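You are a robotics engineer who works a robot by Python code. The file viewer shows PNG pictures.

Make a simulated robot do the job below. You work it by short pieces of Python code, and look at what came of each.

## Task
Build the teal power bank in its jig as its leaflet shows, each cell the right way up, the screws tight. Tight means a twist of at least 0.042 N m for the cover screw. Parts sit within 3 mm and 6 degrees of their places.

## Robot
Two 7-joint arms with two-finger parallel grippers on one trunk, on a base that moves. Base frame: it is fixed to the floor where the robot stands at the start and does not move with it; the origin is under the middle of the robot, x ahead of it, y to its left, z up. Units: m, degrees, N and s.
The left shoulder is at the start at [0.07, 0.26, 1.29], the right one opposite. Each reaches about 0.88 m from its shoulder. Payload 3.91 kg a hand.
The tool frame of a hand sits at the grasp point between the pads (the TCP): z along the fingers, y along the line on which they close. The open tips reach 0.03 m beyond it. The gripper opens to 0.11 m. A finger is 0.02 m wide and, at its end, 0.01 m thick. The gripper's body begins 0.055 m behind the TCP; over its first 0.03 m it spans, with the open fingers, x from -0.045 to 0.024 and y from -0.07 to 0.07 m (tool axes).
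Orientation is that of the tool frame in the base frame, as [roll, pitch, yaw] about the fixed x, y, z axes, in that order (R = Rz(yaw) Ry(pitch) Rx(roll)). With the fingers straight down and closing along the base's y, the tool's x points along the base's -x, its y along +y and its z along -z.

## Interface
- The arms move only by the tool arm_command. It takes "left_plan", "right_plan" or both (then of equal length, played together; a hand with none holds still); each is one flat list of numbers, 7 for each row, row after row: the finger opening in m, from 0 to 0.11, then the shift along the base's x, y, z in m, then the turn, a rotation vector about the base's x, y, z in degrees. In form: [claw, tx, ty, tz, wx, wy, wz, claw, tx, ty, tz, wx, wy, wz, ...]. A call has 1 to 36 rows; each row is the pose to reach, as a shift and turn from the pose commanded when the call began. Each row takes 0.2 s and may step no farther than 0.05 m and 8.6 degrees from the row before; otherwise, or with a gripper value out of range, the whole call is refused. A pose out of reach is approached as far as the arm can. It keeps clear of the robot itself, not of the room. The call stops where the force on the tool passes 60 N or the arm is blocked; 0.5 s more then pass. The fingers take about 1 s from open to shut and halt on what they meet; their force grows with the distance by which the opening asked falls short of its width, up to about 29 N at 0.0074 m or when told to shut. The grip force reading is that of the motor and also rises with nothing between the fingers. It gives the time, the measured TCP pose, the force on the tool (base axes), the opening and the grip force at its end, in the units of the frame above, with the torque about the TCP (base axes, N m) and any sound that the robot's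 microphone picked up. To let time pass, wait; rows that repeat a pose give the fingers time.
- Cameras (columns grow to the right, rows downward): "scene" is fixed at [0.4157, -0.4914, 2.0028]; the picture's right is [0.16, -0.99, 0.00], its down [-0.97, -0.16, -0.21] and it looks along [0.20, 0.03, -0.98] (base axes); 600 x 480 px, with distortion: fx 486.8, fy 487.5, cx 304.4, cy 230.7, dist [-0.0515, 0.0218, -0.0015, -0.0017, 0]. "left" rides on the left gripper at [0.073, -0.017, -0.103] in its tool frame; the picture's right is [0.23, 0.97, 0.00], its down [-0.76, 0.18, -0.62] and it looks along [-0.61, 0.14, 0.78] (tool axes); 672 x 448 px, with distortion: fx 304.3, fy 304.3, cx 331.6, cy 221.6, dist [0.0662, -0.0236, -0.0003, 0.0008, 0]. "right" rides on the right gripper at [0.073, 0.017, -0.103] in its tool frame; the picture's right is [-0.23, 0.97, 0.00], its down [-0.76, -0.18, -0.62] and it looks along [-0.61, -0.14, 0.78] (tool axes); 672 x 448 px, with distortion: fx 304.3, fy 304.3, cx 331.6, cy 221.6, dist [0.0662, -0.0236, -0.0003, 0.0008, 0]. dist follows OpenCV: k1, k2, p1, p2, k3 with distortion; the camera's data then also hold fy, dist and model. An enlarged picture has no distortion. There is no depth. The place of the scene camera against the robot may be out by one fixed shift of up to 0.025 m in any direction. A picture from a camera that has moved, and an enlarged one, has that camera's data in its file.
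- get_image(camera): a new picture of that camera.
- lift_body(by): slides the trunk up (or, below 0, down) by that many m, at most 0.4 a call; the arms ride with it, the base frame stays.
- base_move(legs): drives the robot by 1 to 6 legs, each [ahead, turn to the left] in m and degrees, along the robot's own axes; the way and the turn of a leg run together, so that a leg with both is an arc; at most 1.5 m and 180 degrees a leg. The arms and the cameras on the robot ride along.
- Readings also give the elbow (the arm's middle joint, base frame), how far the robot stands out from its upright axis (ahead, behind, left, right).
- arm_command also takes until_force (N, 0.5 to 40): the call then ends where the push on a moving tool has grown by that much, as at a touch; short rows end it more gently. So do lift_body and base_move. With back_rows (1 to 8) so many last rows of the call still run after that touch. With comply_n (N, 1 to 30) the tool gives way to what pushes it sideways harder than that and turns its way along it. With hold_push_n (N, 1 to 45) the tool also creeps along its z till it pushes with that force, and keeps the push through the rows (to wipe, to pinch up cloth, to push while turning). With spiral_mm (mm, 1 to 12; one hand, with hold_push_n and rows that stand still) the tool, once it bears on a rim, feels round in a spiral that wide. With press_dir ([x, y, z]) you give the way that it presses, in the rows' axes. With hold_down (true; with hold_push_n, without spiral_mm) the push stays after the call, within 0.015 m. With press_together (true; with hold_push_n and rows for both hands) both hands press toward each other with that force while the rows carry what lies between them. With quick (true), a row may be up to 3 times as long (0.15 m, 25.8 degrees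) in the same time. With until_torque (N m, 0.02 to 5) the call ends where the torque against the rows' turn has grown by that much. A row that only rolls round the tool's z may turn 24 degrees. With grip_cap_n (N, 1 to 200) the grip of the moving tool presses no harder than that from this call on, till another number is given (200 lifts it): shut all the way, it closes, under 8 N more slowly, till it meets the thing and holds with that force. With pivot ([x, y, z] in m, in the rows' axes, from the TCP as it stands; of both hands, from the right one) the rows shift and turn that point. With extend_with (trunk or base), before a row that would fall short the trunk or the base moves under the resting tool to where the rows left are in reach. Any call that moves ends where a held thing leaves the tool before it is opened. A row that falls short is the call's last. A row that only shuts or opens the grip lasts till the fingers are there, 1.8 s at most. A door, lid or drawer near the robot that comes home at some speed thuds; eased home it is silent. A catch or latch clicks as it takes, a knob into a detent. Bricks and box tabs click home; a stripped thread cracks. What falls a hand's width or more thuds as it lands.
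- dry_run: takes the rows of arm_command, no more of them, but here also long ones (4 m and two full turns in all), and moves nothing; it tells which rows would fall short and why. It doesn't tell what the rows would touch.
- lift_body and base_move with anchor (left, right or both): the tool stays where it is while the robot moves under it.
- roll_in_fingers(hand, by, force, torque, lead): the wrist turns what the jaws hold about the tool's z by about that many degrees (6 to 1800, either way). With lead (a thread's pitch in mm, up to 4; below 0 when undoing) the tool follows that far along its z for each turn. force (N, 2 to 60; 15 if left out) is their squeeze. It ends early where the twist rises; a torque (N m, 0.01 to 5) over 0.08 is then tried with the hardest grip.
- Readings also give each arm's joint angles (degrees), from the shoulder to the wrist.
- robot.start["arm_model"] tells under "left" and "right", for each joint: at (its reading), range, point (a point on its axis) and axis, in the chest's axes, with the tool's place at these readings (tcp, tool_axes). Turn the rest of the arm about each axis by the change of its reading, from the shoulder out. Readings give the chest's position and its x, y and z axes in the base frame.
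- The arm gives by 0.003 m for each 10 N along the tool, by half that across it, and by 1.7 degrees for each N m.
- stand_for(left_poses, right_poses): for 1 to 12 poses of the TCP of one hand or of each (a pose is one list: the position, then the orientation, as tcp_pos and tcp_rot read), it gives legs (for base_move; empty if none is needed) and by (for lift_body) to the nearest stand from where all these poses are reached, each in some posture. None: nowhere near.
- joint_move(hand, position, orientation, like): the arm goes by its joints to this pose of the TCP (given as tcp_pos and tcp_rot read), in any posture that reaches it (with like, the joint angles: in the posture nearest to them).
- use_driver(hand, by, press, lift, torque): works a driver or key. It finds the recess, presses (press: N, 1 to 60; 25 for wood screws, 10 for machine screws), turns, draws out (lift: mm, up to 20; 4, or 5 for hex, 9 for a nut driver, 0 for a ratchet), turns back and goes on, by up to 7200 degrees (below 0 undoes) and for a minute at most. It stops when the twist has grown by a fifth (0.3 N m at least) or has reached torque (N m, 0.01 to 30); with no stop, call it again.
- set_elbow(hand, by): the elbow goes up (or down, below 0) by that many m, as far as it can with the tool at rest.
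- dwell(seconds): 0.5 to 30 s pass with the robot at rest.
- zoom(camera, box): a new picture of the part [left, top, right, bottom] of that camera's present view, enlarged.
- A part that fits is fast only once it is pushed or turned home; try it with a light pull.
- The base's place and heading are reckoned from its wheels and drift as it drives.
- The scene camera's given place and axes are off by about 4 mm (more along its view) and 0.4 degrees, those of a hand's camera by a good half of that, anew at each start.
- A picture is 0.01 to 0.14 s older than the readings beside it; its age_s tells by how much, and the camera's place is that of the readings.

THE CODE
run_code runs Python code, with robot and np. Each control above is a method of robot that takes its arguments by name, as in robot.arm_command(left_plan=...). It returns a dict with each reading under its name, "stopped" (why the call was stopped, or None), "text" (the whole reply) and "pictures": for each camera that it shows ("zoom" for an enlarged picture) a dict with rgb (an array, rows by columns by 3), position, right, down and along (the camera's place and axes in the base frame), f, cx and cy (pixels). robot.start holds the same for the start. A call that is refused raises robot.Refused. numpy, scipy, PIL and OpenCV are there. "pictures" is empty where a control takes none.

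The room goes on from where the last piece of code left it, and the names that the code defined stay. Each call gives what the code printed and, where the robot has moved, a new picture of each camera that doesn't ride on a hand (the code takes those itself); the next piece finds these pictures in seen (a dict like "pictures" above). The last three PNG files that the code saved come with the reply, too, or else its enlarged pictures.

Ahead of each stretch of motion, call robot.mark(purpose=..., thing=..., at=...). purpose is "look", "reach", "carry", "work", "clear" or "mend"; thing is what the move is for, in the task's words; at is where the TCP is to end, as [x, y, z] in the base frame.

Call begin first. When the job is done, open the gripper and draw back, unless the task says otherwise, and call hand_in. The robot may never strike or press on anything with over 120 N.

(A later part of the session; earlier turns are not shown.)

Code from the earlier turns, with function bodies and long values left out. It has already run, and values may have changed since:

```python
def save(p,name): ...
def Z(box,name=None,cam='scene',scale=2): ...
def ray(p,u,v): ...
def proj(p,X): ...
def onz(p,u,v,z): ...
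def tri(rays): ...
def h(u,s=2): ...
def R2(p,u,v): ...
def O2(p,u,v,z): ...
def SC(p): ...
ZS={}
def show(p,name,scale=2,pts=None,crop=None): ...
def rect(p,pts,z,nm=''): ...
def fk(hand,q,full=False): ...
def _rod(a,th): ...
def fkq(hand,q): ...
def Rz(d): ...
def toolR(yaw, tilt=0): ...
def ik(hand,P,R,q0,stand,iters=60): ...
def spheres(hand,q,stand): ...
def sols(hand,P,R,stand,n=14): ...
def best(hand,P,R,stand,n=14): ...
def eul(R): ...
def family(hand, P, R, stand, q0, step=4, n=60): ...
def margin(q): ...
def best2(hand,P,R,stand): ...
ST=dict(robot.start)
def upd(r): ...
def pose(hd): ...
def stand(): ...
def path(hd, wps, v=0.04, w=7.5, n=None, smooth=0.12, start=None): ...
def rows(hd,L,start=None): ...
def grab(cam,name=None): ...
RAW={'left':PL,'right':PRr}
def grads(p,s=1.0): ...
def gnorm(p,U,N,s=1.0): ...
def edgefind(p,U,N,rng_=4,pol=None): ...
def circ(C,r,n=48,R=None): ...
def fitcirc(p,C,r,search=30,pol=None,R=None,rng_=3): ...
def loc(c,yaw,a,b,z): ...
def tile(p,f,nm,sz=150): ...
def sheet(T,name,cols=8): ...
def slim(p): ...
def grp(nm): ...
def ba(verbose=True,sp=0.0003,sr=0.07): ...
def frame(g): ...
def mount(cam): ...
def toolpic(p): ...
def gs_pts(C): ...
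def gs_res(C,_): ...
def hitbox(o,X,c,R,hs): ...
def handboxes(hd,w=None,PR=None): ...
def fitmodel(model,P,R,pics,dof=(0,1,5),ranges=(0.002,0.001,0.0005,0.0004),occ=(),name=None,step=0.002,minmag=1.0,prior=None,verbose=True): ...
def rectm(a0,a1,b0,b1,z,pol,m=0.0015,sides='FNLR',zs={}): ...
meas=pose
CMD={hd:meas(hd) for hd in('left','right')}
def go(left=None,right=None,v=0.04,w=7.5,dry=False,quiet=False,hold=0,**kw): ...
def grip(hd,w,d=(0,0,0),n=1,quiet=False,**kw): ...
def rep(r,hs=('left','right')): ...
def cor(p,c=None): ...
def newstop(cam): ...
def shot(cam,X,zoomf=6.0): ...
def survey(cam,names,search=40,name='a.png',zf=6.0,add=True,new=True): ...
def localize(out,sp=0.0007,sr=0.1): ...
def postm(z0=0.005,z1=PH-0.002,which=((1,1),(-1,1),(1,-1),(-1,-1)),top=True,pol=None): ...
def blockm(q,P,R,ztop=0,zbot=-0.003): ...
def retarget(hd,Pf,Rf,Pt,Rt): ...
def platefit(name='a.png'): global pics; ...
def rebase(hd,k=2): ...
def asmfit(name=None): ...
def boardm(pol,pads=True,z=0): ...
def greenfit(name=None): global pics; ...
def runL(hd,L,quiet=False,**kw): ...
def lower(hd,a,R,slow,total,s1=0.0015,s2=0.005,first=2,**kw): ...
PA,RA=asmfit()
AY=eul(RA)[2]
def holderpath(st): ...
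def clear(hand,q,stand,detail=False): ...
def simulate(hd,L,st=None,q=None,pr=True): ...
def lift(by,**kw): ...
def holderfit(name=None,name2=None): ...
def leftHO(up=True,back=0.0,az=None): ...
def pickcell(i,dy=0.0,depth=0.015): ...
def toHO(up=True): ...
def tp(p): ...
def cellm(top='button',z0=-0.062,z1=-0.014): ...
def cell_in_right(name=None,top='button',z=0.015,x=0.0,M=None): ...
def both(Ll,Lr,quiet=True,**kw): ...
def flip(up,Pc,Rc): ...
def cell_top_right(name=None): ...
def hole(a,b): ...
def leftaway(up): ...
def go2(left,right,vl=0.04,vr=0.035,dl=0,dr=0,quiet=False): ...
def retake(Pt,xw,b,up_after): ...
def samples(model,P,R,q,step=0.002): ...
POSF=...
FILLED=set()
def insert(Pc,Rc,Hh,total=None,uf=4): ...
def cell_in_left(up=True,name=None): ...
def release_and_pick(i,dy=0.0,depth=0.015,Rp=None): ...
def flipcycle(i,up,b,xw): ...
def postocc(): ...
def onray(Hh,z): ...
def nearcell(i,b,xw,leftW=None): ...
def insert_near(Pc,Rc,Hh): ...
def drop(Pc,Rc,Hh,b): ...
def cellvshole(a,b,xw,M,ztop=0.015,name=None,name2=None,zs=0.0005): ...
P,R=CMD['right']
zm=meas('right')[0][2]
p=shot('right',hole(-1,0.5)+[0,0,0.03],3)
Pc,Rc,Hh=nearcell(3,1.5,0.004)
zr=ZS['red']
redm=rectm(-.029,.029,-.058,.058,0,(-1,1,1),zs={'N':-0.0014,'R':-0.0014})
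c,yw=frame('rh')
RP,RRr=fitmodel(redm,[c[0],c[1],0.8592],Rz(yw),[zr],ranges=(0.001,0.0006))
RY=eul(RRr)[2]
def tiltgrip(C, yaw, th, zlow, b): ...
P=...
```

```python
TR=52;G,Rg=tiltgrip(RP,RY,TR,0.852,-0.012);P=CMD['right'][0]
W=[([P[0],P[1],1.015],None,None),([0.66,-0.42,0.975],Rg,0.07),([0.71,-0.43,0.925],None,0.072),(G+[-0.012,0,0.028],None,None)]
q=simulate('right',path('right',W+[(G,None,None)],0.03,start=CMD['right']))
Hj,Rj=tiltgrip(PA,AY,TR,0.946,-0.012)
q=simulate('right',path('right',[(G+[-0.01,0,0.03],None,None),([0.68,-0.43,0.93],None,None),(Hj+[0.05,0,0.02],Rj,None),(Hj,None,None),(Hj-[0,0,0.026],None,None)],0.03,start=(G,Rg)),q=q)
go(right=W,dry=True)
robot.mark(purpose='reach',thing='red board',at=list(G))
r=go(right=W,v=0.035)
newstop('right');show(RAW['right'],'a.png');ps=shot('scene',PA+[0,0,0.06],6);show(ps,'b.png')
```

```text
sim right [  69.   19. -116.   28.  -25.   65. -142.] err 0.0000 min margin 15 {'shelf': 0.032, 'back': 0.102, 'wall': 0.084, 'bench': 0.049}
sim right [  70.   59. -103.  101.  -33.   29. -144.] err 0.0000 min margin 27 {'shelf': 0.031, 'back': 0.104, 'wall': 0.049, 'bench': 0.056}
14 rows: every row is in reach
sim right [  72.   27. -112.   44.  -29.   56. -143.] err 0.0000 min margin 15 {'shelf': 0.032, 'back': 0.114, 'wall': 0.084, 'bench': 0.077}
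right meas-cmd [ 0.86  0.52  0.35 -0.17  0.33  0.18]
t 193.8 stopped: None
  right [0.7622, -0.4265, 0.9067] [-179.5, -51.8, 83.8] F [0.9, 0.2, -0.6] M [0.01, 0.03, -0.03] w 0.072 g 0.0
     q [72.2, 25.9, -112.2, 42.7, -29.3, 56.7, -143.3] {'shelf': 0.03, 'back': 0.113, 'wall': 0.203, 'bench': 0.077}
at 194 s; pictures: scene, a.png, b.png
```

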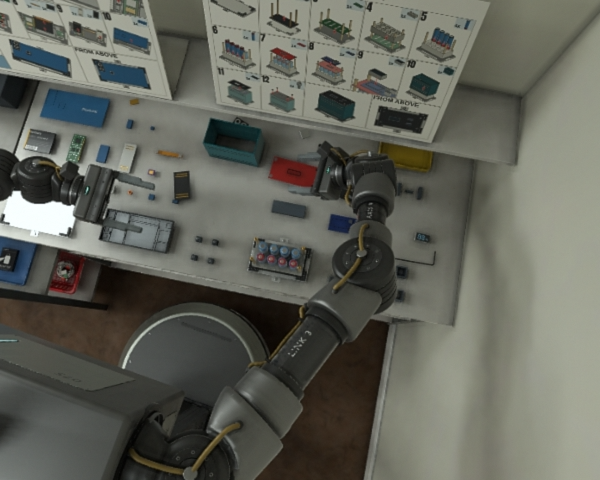

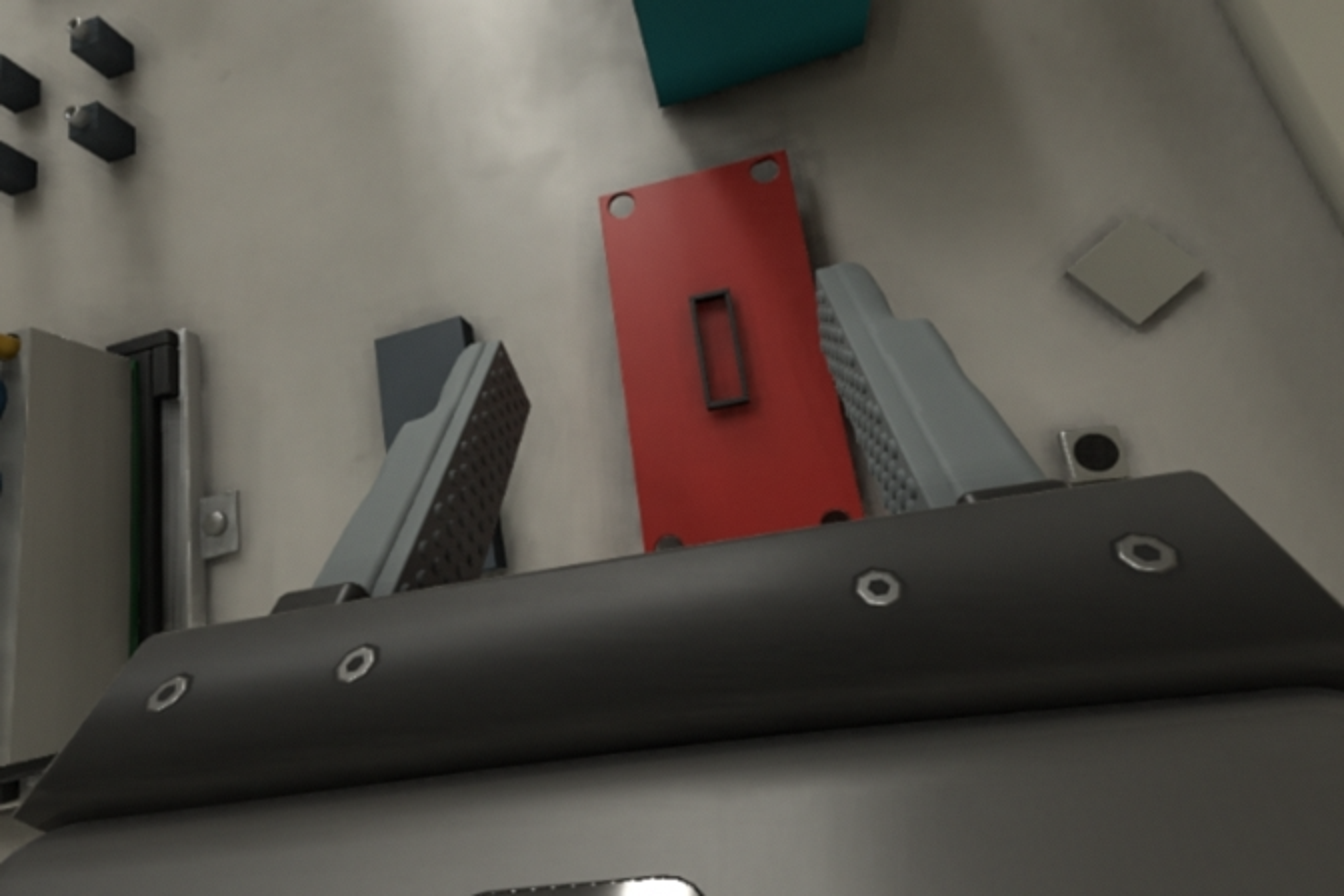

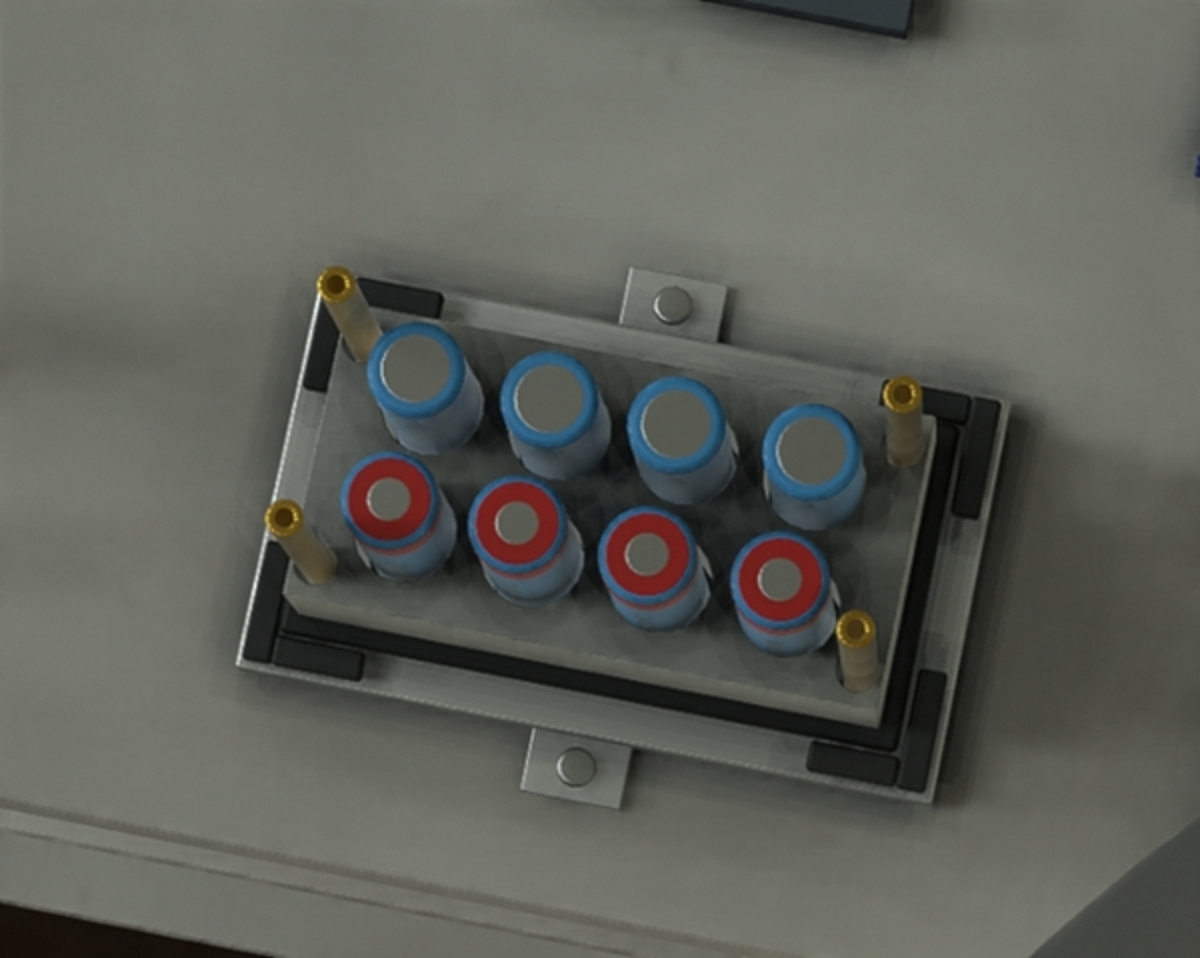

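```python
import inspect
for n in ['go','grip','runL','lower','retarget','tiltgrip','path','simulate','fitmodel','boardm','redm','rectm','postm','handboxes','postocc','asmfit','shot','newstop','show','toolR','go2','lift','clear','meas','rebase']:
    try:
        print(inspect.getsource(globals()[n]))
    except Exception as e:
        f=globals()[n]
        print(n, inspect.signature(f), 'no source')
print(CMD['right'], meas('right'))
print(G,Rg)
```

```text
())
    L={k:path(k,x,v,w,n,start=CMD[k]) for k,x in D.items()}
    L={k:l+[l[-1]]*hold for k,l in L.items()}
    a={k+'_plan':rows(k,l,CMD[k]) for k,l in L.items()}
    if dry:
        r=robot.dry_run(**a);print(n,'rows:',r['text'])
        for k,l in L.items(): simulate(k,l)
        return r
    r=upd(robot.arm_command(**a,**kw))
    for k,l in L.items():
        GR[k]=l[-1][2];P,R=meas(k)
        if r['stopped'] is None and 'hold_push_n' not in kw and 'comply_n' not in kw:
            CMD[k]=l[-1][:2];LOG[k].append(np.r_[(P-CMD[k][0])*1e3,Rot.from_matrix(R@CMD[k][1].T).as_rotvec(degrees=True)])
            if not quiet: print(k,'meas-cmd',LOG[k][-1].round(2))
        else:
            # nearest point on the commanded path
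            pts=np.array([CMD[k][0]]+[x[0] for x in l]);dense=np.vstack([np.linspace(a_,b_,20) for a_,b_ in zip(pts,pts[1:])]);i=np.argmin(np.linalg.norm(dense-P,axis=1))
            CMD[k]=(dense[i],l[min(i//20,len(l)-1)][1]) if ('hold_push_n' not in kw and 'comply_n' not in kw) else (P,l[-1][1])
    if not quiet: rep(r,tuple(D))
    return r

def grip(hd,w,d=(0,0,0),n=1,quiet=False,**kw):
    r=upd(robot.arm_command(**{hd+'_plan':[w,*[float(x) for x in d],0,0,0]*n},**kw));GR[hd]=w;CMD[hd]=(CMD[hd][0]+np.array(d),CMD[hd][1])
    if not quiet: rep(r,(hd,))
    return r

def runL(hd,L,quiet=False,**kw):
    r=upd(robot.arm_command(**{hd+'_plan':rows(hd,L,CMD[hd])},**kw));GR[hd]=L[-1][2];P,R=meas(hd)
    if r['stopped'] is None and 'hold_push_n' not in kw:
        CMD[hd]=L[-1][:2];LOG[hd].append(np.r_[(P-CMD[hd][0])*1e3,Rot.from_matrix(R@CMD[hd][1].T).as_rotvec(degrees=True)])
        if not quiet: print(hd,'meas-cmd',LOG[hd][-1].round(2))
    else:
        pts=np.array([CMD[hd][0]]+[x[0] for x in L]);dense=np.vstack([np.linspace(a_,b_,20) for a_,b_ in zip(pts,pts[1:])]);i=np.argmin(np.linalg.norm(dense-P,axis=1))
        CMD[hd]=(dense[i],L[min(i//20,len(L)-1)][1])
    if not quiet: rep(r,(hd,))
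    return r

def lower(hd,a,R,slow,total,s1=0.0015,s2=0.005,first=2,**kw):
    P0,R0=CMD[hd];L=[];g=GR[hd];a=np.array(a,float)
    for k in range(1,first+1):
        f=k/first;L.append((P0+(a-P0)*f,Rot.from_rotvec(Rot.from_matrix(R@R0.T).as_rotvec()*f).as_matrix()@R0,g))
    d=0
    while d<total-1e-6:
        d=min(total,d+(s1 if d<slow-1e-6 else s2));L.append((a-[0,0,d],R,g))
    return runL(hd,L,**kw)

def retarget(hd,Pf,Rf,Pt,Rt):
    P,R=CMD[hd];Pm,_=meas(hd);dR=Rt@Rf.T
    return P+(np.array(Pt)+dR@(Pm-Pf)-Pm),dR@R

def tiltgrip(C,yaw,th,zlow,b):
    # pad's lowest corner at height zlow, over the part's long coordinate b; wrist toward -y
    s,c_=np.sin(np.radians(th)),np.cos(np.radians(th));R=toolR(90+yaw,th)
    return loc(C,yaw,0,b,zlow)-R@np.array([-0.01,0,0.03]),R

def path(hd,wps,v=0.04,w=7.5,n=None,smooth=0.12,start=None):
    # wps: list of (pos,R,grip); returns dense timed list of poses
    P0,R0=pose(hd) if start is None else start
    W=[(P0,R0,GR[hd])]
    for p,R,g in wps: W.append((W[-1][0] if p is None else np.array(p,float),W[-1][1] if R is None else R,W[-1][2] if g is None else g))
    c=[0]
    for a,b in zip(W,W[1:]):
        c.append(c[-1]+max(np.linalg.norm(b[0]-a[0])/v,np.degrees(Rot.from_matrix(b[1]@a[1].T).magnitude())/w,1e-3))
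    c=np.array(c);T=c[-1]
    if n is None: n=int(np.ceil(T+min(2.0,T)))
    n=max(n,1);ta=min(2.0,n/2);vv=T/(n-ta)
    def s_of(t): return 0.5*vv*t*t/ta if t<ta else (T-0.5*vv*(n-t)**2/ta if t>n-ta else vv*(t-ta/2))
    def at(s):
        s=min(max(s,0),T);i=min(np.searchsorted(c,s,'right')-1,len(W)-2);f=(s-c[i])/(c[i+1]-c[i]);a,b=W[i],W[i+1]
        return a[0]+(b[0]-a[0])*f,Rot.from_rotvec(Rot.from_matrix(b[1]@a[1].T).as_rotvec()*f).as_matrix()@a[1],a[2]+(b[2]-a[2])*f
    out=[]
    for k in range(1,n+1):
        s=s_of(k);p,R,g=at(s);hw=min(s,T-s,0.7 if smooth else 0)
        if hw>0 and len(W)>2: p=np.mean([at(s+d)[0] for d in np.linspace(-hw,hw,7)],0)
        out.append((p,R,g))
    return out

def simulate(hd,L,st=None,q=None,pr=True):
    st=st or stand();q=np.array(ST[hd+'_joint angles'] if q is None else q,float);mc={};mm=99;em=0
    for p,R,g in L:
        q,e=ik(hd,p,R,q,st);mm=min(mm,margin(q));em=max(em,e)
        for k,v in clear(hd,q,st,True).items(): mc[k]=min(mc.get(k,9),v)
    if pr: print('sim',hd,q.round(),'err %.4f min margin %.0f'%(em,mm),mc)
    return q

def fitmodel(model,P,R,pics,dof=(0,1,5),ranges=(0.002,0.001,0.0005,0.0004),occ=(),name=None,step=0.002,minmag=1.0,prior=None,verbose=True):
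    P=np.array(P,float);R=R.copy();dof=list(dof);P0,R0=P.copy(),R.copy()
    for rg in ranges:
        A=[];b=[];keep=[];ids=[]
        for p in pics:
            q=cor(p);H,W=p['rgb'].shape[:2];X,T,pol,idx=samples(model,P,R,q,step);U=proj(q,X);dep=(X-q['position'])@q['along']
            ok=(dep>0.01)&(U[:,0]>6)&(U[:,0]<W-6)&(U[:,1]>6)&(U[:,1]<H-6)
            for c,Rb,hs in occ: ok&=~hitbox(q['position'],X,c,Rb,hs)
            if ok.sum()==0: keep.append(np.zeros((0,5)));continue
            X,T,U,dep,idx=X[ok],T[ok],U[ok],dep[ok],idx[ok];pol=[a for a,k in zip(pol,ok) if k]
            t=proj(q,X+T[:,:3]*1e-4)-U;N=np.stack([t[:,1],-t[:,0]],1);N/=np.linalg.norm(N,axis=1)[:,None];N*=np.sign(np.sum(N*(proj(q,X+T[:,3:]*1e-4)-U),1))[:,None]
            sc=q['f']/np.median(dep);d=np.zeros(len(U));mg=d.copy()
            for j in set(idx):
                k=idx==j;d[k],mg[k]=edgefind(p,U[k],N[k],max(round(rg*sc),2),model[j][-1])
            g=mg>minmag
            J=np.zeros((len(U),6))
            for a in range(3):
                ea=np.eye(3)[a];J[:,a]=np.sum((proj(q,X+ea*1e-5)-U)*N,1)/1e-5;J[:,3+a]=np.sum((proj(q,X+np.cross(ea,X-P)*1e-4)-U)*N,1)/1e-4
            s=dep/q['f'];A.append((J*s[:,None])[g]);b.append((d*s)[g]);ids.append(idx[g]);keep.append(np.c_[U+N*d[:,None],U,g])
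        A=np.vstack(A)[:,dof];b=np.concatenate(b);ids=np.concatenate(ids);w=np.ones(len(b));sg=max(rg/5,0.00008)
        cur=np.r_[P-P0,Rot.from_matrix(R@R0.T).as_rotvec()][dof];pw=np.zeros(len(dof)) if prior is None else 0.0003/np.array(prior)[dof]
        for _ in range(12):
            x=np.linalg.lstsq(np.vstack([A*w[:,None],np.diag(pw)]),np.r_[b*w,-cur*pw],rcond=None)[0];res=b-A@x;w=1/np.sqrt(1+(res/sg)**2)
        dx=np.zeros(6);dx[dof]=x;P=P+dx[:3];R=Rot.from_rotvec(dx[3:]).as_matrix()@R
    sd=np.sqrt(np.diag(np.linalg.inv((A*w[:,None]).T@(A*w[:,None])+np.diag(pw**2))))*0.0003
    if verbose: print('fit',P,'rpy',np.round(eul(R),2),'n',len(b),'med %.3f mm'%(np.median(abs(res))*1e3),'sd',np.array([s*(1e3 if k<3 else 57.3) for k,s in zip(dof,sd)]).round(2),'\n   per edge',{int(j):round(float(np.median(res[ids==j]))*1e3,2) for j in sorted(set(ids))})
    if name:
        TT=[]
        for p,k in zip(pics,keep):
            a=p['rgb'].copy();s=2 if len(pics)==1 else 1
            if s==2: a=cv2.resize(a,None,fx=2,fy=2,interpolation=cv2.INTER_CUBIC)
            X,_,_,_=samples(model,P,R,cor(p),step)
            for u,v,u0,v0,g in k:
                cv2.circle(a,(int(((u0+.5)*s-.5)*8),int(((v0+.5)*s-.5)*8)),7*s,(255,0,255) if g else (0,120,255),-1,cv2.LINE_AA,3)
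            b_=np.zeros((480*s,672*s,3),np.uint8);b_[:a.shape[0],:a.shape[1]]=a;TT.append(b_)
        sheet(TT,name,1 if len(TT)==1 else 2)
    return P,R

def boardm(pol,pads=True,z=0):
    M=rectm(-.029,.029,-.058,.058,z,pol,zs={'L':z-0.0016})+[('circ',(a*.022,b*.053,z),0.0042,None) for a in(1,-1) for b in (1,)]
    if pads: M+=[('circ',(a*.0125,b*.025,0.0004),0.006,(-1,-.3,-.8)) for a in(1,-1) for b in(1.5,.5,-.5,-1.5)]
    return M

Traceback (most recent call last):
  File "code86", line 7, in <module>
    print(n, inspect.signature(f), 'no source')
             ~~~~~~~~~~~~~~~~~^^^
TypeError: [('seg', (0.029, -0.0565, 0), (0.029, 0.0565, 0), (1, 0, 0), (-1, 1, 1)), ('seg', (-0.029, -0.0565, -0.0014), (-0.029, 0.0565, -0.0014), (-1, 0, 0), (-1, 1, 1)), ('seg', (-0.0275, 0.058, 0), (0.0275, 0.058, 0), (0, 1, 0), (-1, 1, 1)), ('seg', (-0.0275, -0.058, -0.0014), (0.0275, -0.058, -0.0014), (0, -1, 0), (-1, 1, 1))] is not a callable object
at 194 s; pictures: none, as the robot has not moved
```

```python
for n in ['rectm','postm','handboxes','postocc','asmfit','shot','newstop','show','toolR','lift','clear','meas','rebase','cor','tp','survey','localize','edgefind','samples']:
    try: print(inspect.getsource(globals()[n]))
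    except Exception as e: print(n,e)
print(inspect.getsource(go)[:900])
print(CMD['right'], meas('right'))
print(G,Rg)
```

```text
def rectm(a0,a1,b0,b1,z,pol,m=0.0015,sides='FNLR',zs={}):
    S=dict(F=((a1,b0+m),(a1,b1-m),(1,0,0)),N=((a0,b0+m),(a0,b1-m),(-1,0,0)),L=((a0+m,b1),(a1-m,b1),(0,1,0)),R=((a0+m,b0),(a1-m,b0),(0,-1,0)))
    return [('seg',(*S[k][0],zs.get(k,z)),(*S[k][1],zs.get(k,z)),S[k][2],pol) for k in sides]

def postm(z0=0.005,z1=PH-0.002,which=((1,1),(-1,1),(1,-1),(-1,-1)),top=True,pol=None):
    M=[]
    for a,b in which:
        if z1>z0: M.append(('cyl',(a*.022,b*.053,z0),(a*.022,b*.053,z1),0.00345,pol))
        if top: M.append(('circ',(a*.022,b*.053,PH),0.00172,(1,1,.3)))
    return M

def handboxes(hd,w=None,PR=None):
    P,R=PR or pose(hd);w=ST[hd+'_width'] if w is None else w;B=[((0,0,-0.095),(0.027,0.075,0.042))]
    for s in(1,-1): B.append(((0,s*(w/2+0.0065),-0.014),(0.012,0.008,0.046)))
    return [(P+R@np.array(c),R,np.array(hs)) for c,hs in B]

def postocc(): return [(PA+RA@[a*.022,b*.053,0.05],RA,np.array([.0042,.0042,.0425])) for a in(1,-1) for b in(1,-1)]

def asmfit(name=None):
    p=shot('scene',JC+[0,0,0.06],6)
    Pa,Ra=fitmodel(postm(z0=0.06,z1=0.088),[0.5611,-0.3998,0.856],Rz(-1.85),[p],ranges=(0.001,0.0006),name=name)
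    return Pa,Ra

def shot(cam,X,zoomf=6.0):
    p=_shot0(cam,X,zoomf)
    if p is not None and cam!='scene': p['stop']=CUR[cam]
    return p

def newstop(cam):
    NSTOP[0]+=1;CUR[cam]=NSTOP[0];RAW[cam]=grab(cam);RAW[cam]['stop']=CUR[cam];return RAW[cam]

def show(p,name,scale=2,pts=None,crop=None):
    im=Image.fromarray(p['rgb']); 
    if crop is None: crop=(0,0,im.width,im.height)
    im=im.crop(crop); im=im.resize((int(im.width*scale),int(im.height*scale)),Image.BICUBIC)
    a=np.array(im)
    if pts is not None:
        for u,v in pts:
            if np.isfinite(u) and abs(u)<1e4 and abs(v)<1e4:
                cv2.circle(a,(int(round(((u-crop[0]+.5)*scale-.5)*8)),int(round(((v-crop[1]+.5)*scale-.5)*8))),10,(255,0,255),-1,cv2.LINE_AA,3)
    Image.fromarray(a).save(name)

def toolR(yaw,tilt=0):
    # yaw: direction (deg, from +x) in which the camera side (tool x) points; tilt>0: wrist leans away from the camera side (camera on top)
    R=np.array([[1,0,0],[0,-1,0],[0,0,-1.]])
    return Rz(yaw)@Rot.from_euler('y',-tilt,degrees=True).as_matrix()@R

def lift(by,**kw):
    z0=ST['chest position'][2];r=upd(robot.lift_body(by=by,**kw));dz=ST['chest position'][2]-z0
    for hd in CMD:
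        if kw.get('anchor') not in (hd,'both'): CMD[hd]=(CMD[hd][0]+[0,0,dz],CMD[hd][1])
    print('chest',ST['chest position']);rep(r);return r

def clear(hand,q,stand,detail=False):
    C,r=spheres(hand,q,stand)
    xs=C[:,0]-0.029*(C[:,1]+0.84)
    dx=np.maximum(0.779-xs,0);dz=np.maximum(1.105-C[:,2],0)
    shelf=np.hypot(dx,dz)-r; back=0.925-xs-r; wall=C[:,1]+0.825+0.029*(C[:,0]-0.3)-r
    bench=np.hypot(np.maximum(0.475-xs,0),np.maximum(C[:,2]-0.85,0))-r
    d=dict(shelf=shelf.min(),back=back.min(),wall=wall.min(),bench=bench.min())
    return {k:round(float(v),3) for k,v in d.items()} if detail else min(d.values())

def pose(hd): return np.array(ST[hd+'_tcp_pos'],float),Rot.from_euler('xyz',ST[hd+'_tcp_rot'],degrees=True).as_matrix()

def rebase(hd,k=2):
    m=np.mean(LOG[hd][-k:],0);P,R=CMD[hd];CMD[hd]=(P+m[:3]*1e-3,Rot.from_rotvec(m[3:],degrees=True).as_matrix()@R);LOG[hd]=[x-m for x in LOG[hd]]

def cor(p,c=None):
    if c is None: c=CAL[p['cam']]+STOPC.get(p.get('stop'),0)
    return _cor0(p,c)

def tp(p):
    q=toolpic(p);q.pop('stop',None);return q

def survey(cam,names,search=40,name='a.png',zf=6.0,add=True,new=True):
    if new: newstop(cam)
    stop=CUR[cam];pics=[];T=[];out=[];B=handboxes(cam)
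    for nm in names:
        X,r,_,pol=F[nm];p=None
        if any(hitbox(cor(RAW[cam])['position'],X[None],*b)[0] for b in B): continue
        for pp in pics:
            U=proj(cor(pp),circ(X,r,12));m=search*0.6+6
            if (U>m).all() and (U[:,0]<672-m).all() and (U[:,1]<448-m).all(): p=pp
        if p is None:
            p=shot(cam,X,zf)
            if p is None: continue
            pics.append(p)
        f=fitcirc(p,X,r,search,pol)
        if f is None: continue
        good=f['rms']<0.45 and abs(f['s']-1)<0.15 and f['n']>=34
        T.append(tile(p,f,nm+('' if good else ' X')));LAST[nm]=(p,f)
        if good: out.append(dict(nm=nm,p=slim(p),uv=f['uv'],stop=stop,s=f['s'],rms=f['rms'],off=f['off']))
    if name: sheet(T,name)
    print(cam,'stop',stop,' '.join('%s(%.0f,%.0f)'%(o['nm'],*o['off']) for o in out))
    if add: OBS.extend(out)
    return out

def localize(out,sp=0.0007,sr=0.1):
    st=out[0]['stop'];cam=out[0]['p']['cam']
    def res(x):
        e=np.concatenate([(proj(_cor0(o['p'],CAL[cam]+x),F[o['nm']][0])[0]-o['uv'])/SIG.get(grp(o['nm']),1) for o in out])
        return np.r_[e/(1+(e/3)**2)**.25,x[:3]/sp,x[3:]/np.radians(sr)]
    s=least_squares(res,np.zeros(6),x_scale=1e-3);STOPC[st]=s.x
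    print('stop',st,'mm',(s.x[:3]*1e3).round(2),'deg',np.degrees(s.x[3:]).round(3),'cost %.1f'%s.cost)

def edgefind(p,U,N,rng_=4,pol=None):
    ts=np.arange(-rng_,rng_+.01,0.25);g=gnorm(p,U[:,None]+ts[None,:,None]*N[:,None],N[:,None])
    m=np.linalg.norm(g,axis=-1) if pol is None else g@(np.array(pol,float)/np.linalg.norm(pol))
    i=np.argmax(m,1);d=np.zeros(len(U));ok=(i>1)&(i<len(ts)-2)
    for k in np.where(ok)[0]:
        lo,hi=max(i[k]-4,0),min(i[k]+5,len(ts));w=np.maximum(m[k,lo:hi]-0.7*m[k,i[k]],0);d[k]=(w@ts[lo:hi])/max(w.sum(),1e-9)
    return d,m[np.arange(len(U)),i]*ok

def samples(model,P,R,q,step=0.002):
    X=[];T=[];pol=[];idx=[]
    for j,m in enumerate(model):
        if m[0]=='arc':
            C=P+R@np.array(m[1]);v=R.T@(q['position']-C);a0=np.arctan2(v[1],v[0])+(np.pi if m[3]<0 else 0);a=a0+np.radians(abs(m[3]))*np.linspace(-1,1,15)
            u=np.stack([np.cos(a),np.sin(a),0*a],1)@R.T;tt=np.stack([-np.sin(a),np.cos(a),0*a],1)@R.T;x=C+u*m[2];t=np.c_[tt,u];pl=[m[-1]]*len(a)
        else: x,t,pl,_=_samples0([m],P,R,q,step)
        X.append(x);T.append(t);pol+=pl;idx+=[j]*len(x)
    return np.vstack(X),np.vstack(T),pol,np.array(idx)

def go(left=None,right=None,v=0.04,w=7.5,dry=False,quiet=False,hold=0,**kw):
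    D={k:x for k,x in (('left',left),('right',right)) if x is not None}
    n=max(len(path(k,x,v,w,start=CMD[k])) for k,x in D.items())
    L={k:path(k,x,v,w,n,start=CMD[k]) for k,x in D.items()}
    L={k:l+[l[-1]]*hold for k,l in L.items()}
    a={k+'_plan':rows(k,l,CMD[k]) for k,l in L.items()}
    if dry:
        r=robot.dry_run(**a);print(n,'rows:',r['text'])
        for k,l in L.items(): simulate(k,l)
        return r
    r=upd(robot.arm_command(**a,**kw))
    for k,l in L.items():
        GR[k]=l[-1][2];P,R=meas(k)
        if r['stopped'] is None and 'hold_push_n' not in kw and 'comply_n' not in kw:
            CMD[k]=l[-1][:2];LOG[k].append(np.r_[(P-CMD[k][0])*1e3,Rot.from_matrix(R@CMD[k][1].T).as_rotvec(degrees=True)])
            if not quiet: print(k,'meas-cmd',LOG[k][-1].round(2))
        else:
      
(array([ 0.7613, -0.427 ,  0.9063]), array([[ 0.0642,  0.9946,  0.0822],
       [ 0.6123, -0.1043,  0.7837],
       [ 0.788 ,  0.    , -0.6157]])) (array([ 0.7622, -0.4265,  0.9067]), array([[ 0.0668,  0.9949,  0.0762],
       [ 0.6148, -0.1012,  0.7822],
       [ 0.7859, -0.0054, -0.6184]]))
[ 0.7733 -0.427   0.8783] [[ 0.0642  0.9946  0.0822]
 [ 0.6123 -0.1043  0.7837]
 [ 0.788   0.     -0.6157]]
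at 194 s; pictures: none, as the robot has not moved
```

```python
pr=robot.get_image(camera='right')['pictures']['right']
show(pr,'a.png',2)
ps=robot.get_image(camera='scene')['pictures']['scene']
show(ps,'b.png',2)
PA,RA=asmfit()
```

```text
fit [ 0.5605 -0.3995  0.856 ] rpy [ 0.    0.   -1.96] n 175 med 0.062 mm sd [0.04 0.04 0.04] 
   per edge {0: 0.21, 1: -0.01, 2: -0.0, 3: 0.07, 4: -0.04, 5: -0.04, 6: -0.01, 7: -0.05}
at 194 s; pictures: a.png, b.png
```

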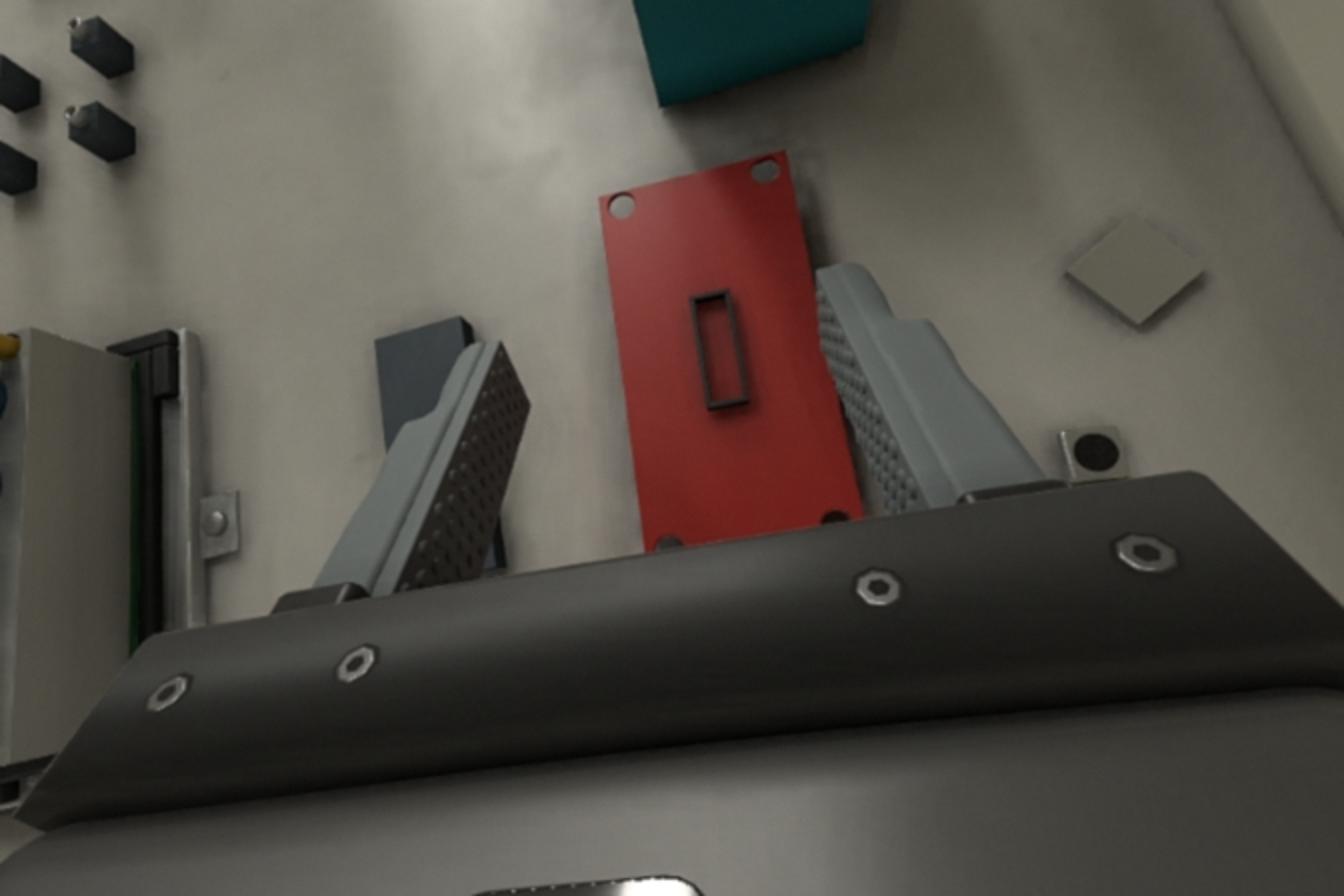

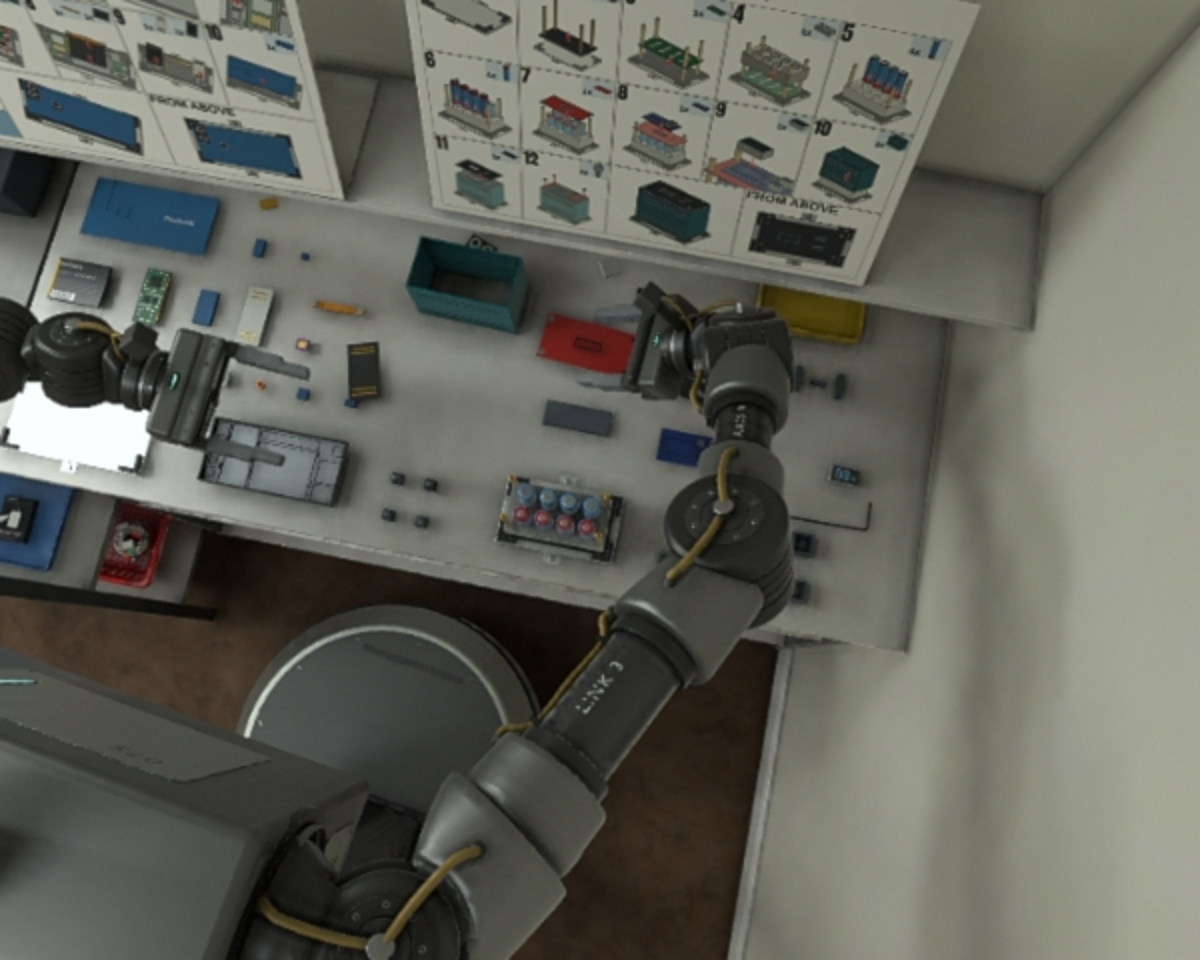

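```python
for i,box in enumerate([[255,25,355,105],[340,40,440,120],[215,65,315,135]]):
    z=robot.zoom(camera='scene',box=box)['pictures']['zoom'];show(z,'%s.png'%'abc'[i],2)
```

```text
at 194 s; pictures: a.png, b.png, c.png
```

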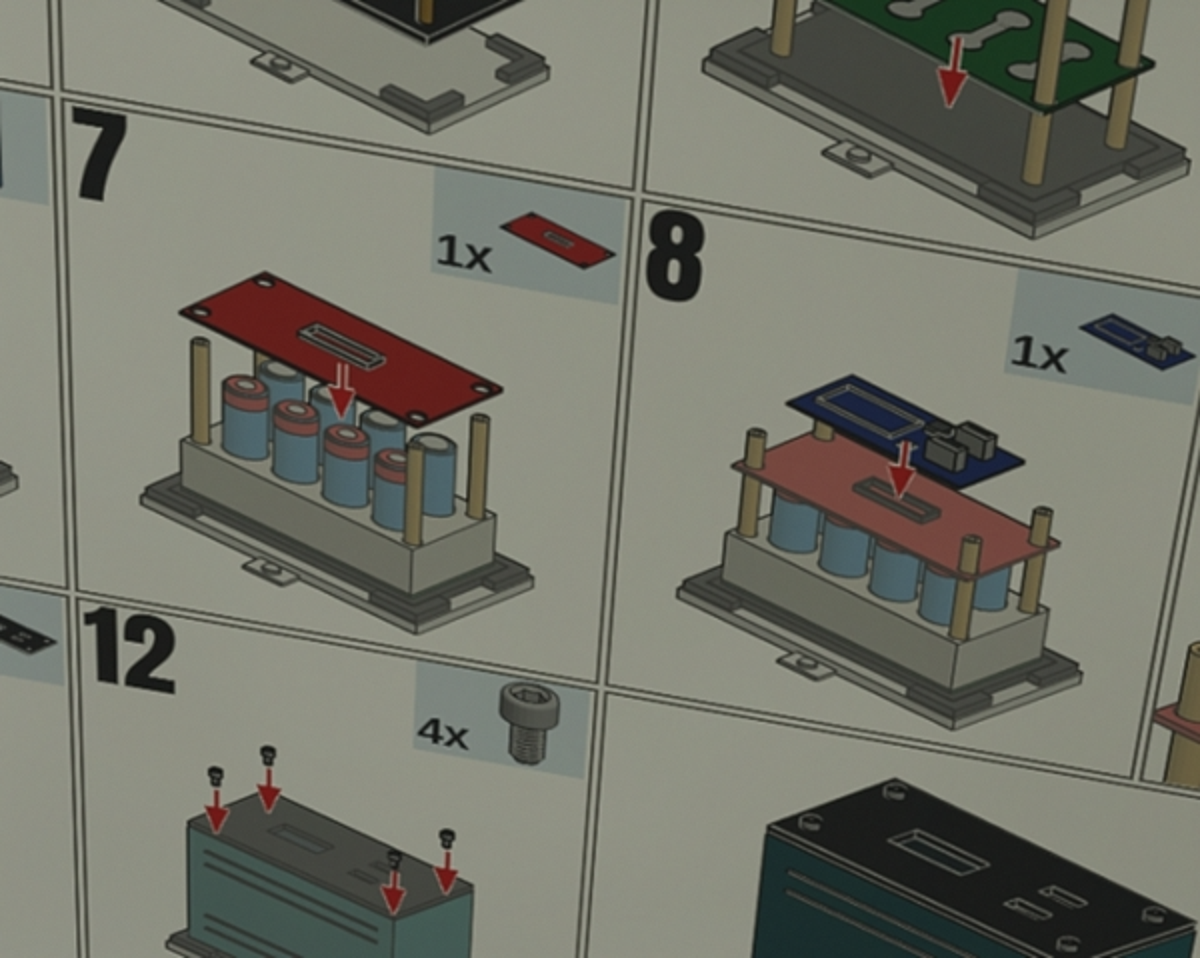

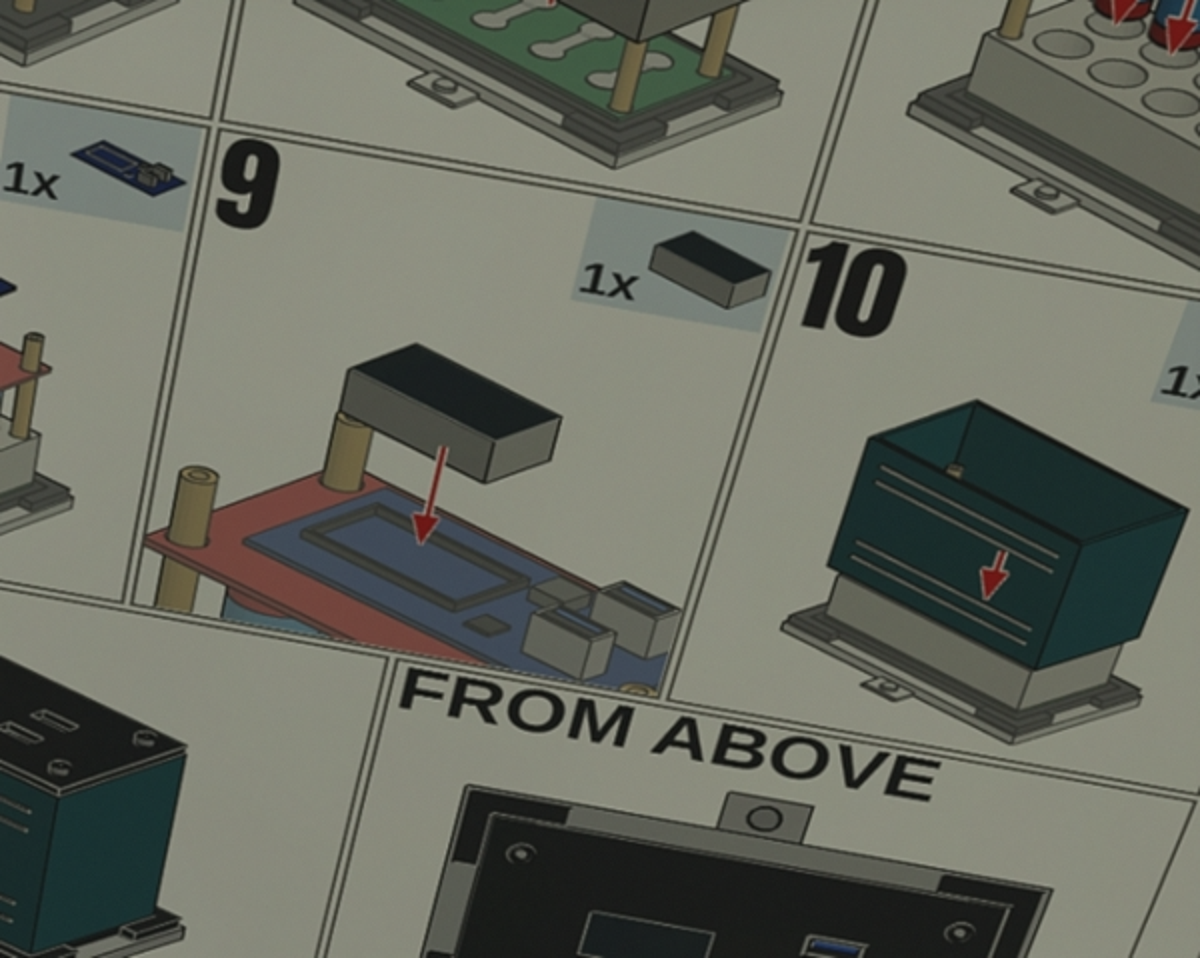

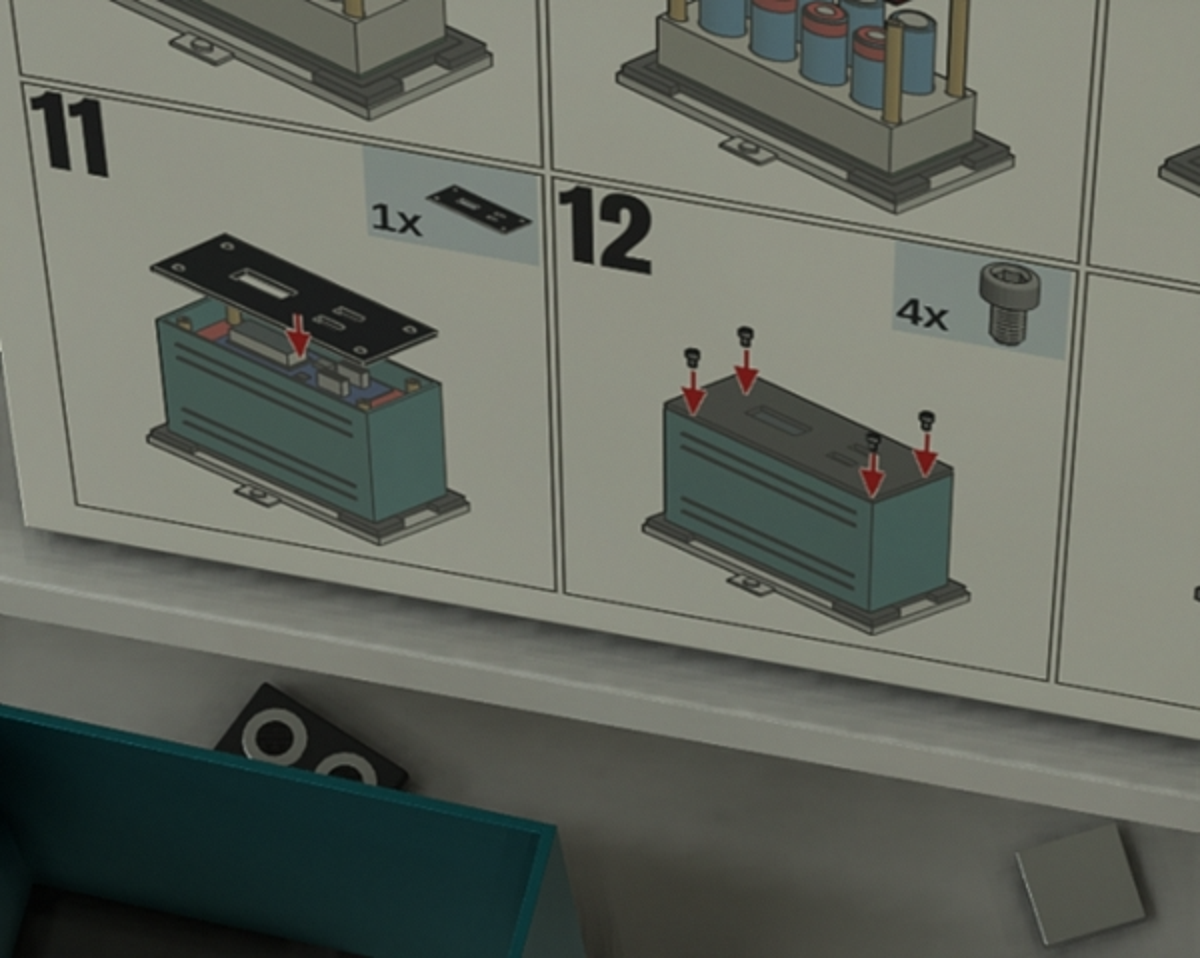

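```python
robot.mark(purpose='reach',thing='red board',at=[float(x) for x in G])
r=go(right=[(G+[0,0,0.018],Rg,0.072),(G,Rg,0.072)],v=0.014)
r=grip('right',0.048)
newstop('right');show(RAW['right'],'a.png',2)
```

```text
right meas-cmd [ 0.46  0.42 -0.65 -0.12 -0.17  0.05]
t 195.2 stopped: None
  right [0.7738, -0.4266, 0.8777] [179.7, -51.9, 84.3] F [0.8, -0.1, 0.1] M [0.01, -0.02, 0.0] w 0.072 g 0.1
     q [68.0, 18.8, -116.5, 27.0, -23.5, 65.4, -141.6] {'shelf': 0.035, 'back': 0.102, 'wall': 0.214, 'bench': 0.049}
t 196.0 stopped: None
  right [0.7741, -0.4269, 0.8777] [179.7, -51.9, 84.3] F [-0.8, 0.6, 0.1] M [0.01, -0.01, -0.02] w 0.0568 g 26.7
     q [68.0, 18.6, -116.7, 26.6, -23.3, 65.6, -141.4] {'shelf': 0.035, 'back': 0.101, 'wall': 0.214, 'bench': 0.049}
at 196 s; pictures: scene, a.png
```

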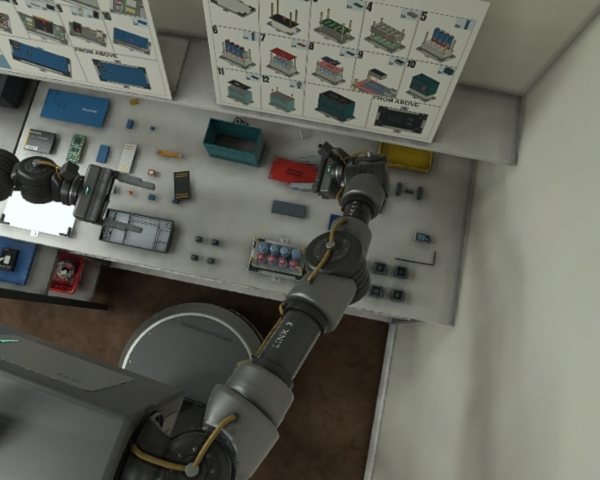

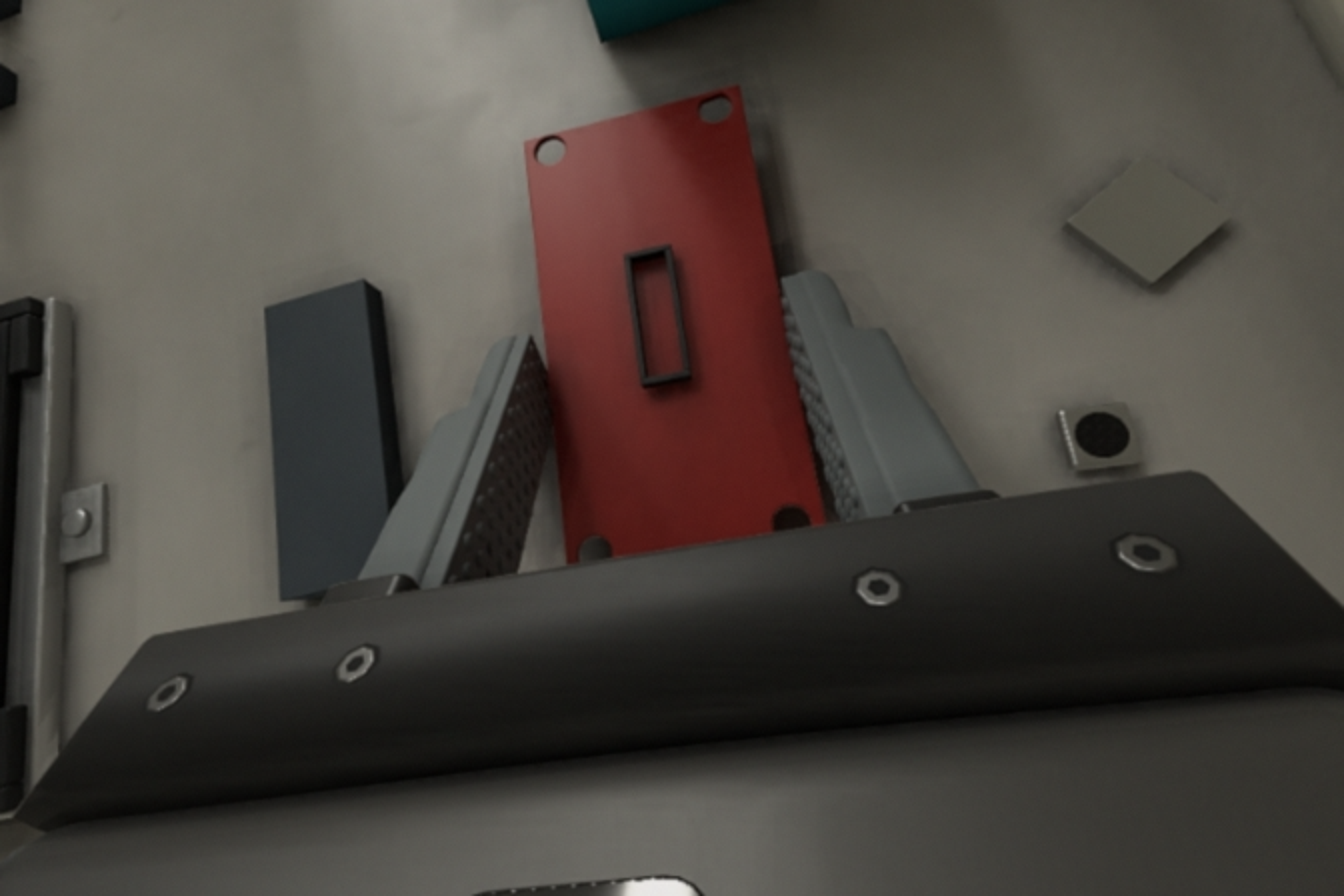

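```python
redfull=rectm(-.029,.029,-.058,.058,0,(-1,1,1),sides='FNL')+[('circ',(a*.022,b*.053,0),0.0042,(1,-1,-1)) for a in(1,-1) for b in (1,)]
pics=[shot('right',loc(RP,RY,a,b,0.859),3.5) for a,b in[(0,0.045),(0,-0.03)]]
Pb,Rb=fitmodel(redfull,RP,Rz(RY),pics,dof=(0,1,2,5),occ=handboxes('right'),name='a.png')
Pb6,Rb6=fitmodel(redfull,Pb,Rb,pics,dof=(0,1,2,3,4,5),occ=handboxes('right'),ranges=(0.0006,0.0004))
Pm,Rm=meas('right');INH=(Rm.T@(Pb-Pm),Rm.T@Rb);print(INH[0],RP,RY)
p=shot('scene',RP,6)
Ps,Rs=fitmodel(redm,RP,Rz(RY),[p],occ=handboxes('right'),name='b.png',ranges=(0.001,0.0006))
```

```text
fit [ 0.7759 -0.3978  0.8572] rpy [ 0.    0.   -6.07] n 116 med 0.023 mm sd [0.05 0.18 0.2  0.07] 
   per edge {0: -0.0, 1: 0.01, 2: -0.02, 3: -0.05, 4: -0.08}
fit [ 0.7759 -0.3978  0.8571] rpy [ 0.09  0.06 -6.07] n 116 med 0.025 mm sd [0.07 0.24 0.25 0.32 0.25 0.08] 
   per edge {0: 0.0, 1: 0.01, 2: -0.01, 3: -0.09, 4: -0.08}
[ 0.0019 -0.0013  0.0356] [ 0.7764 -0.3977  0.8592] -5.984330113416591
fit [ 0.7759 -0.3979  0.8592] rpy [ 0.    0.   -6.21] n 106 med 0.069 mm sd [0.05 0.06 0.09] 
   per edge {0: -0.04, 1: -0.28, 2: 0.0}
at 196 s; pictures: a.png, b.png
```

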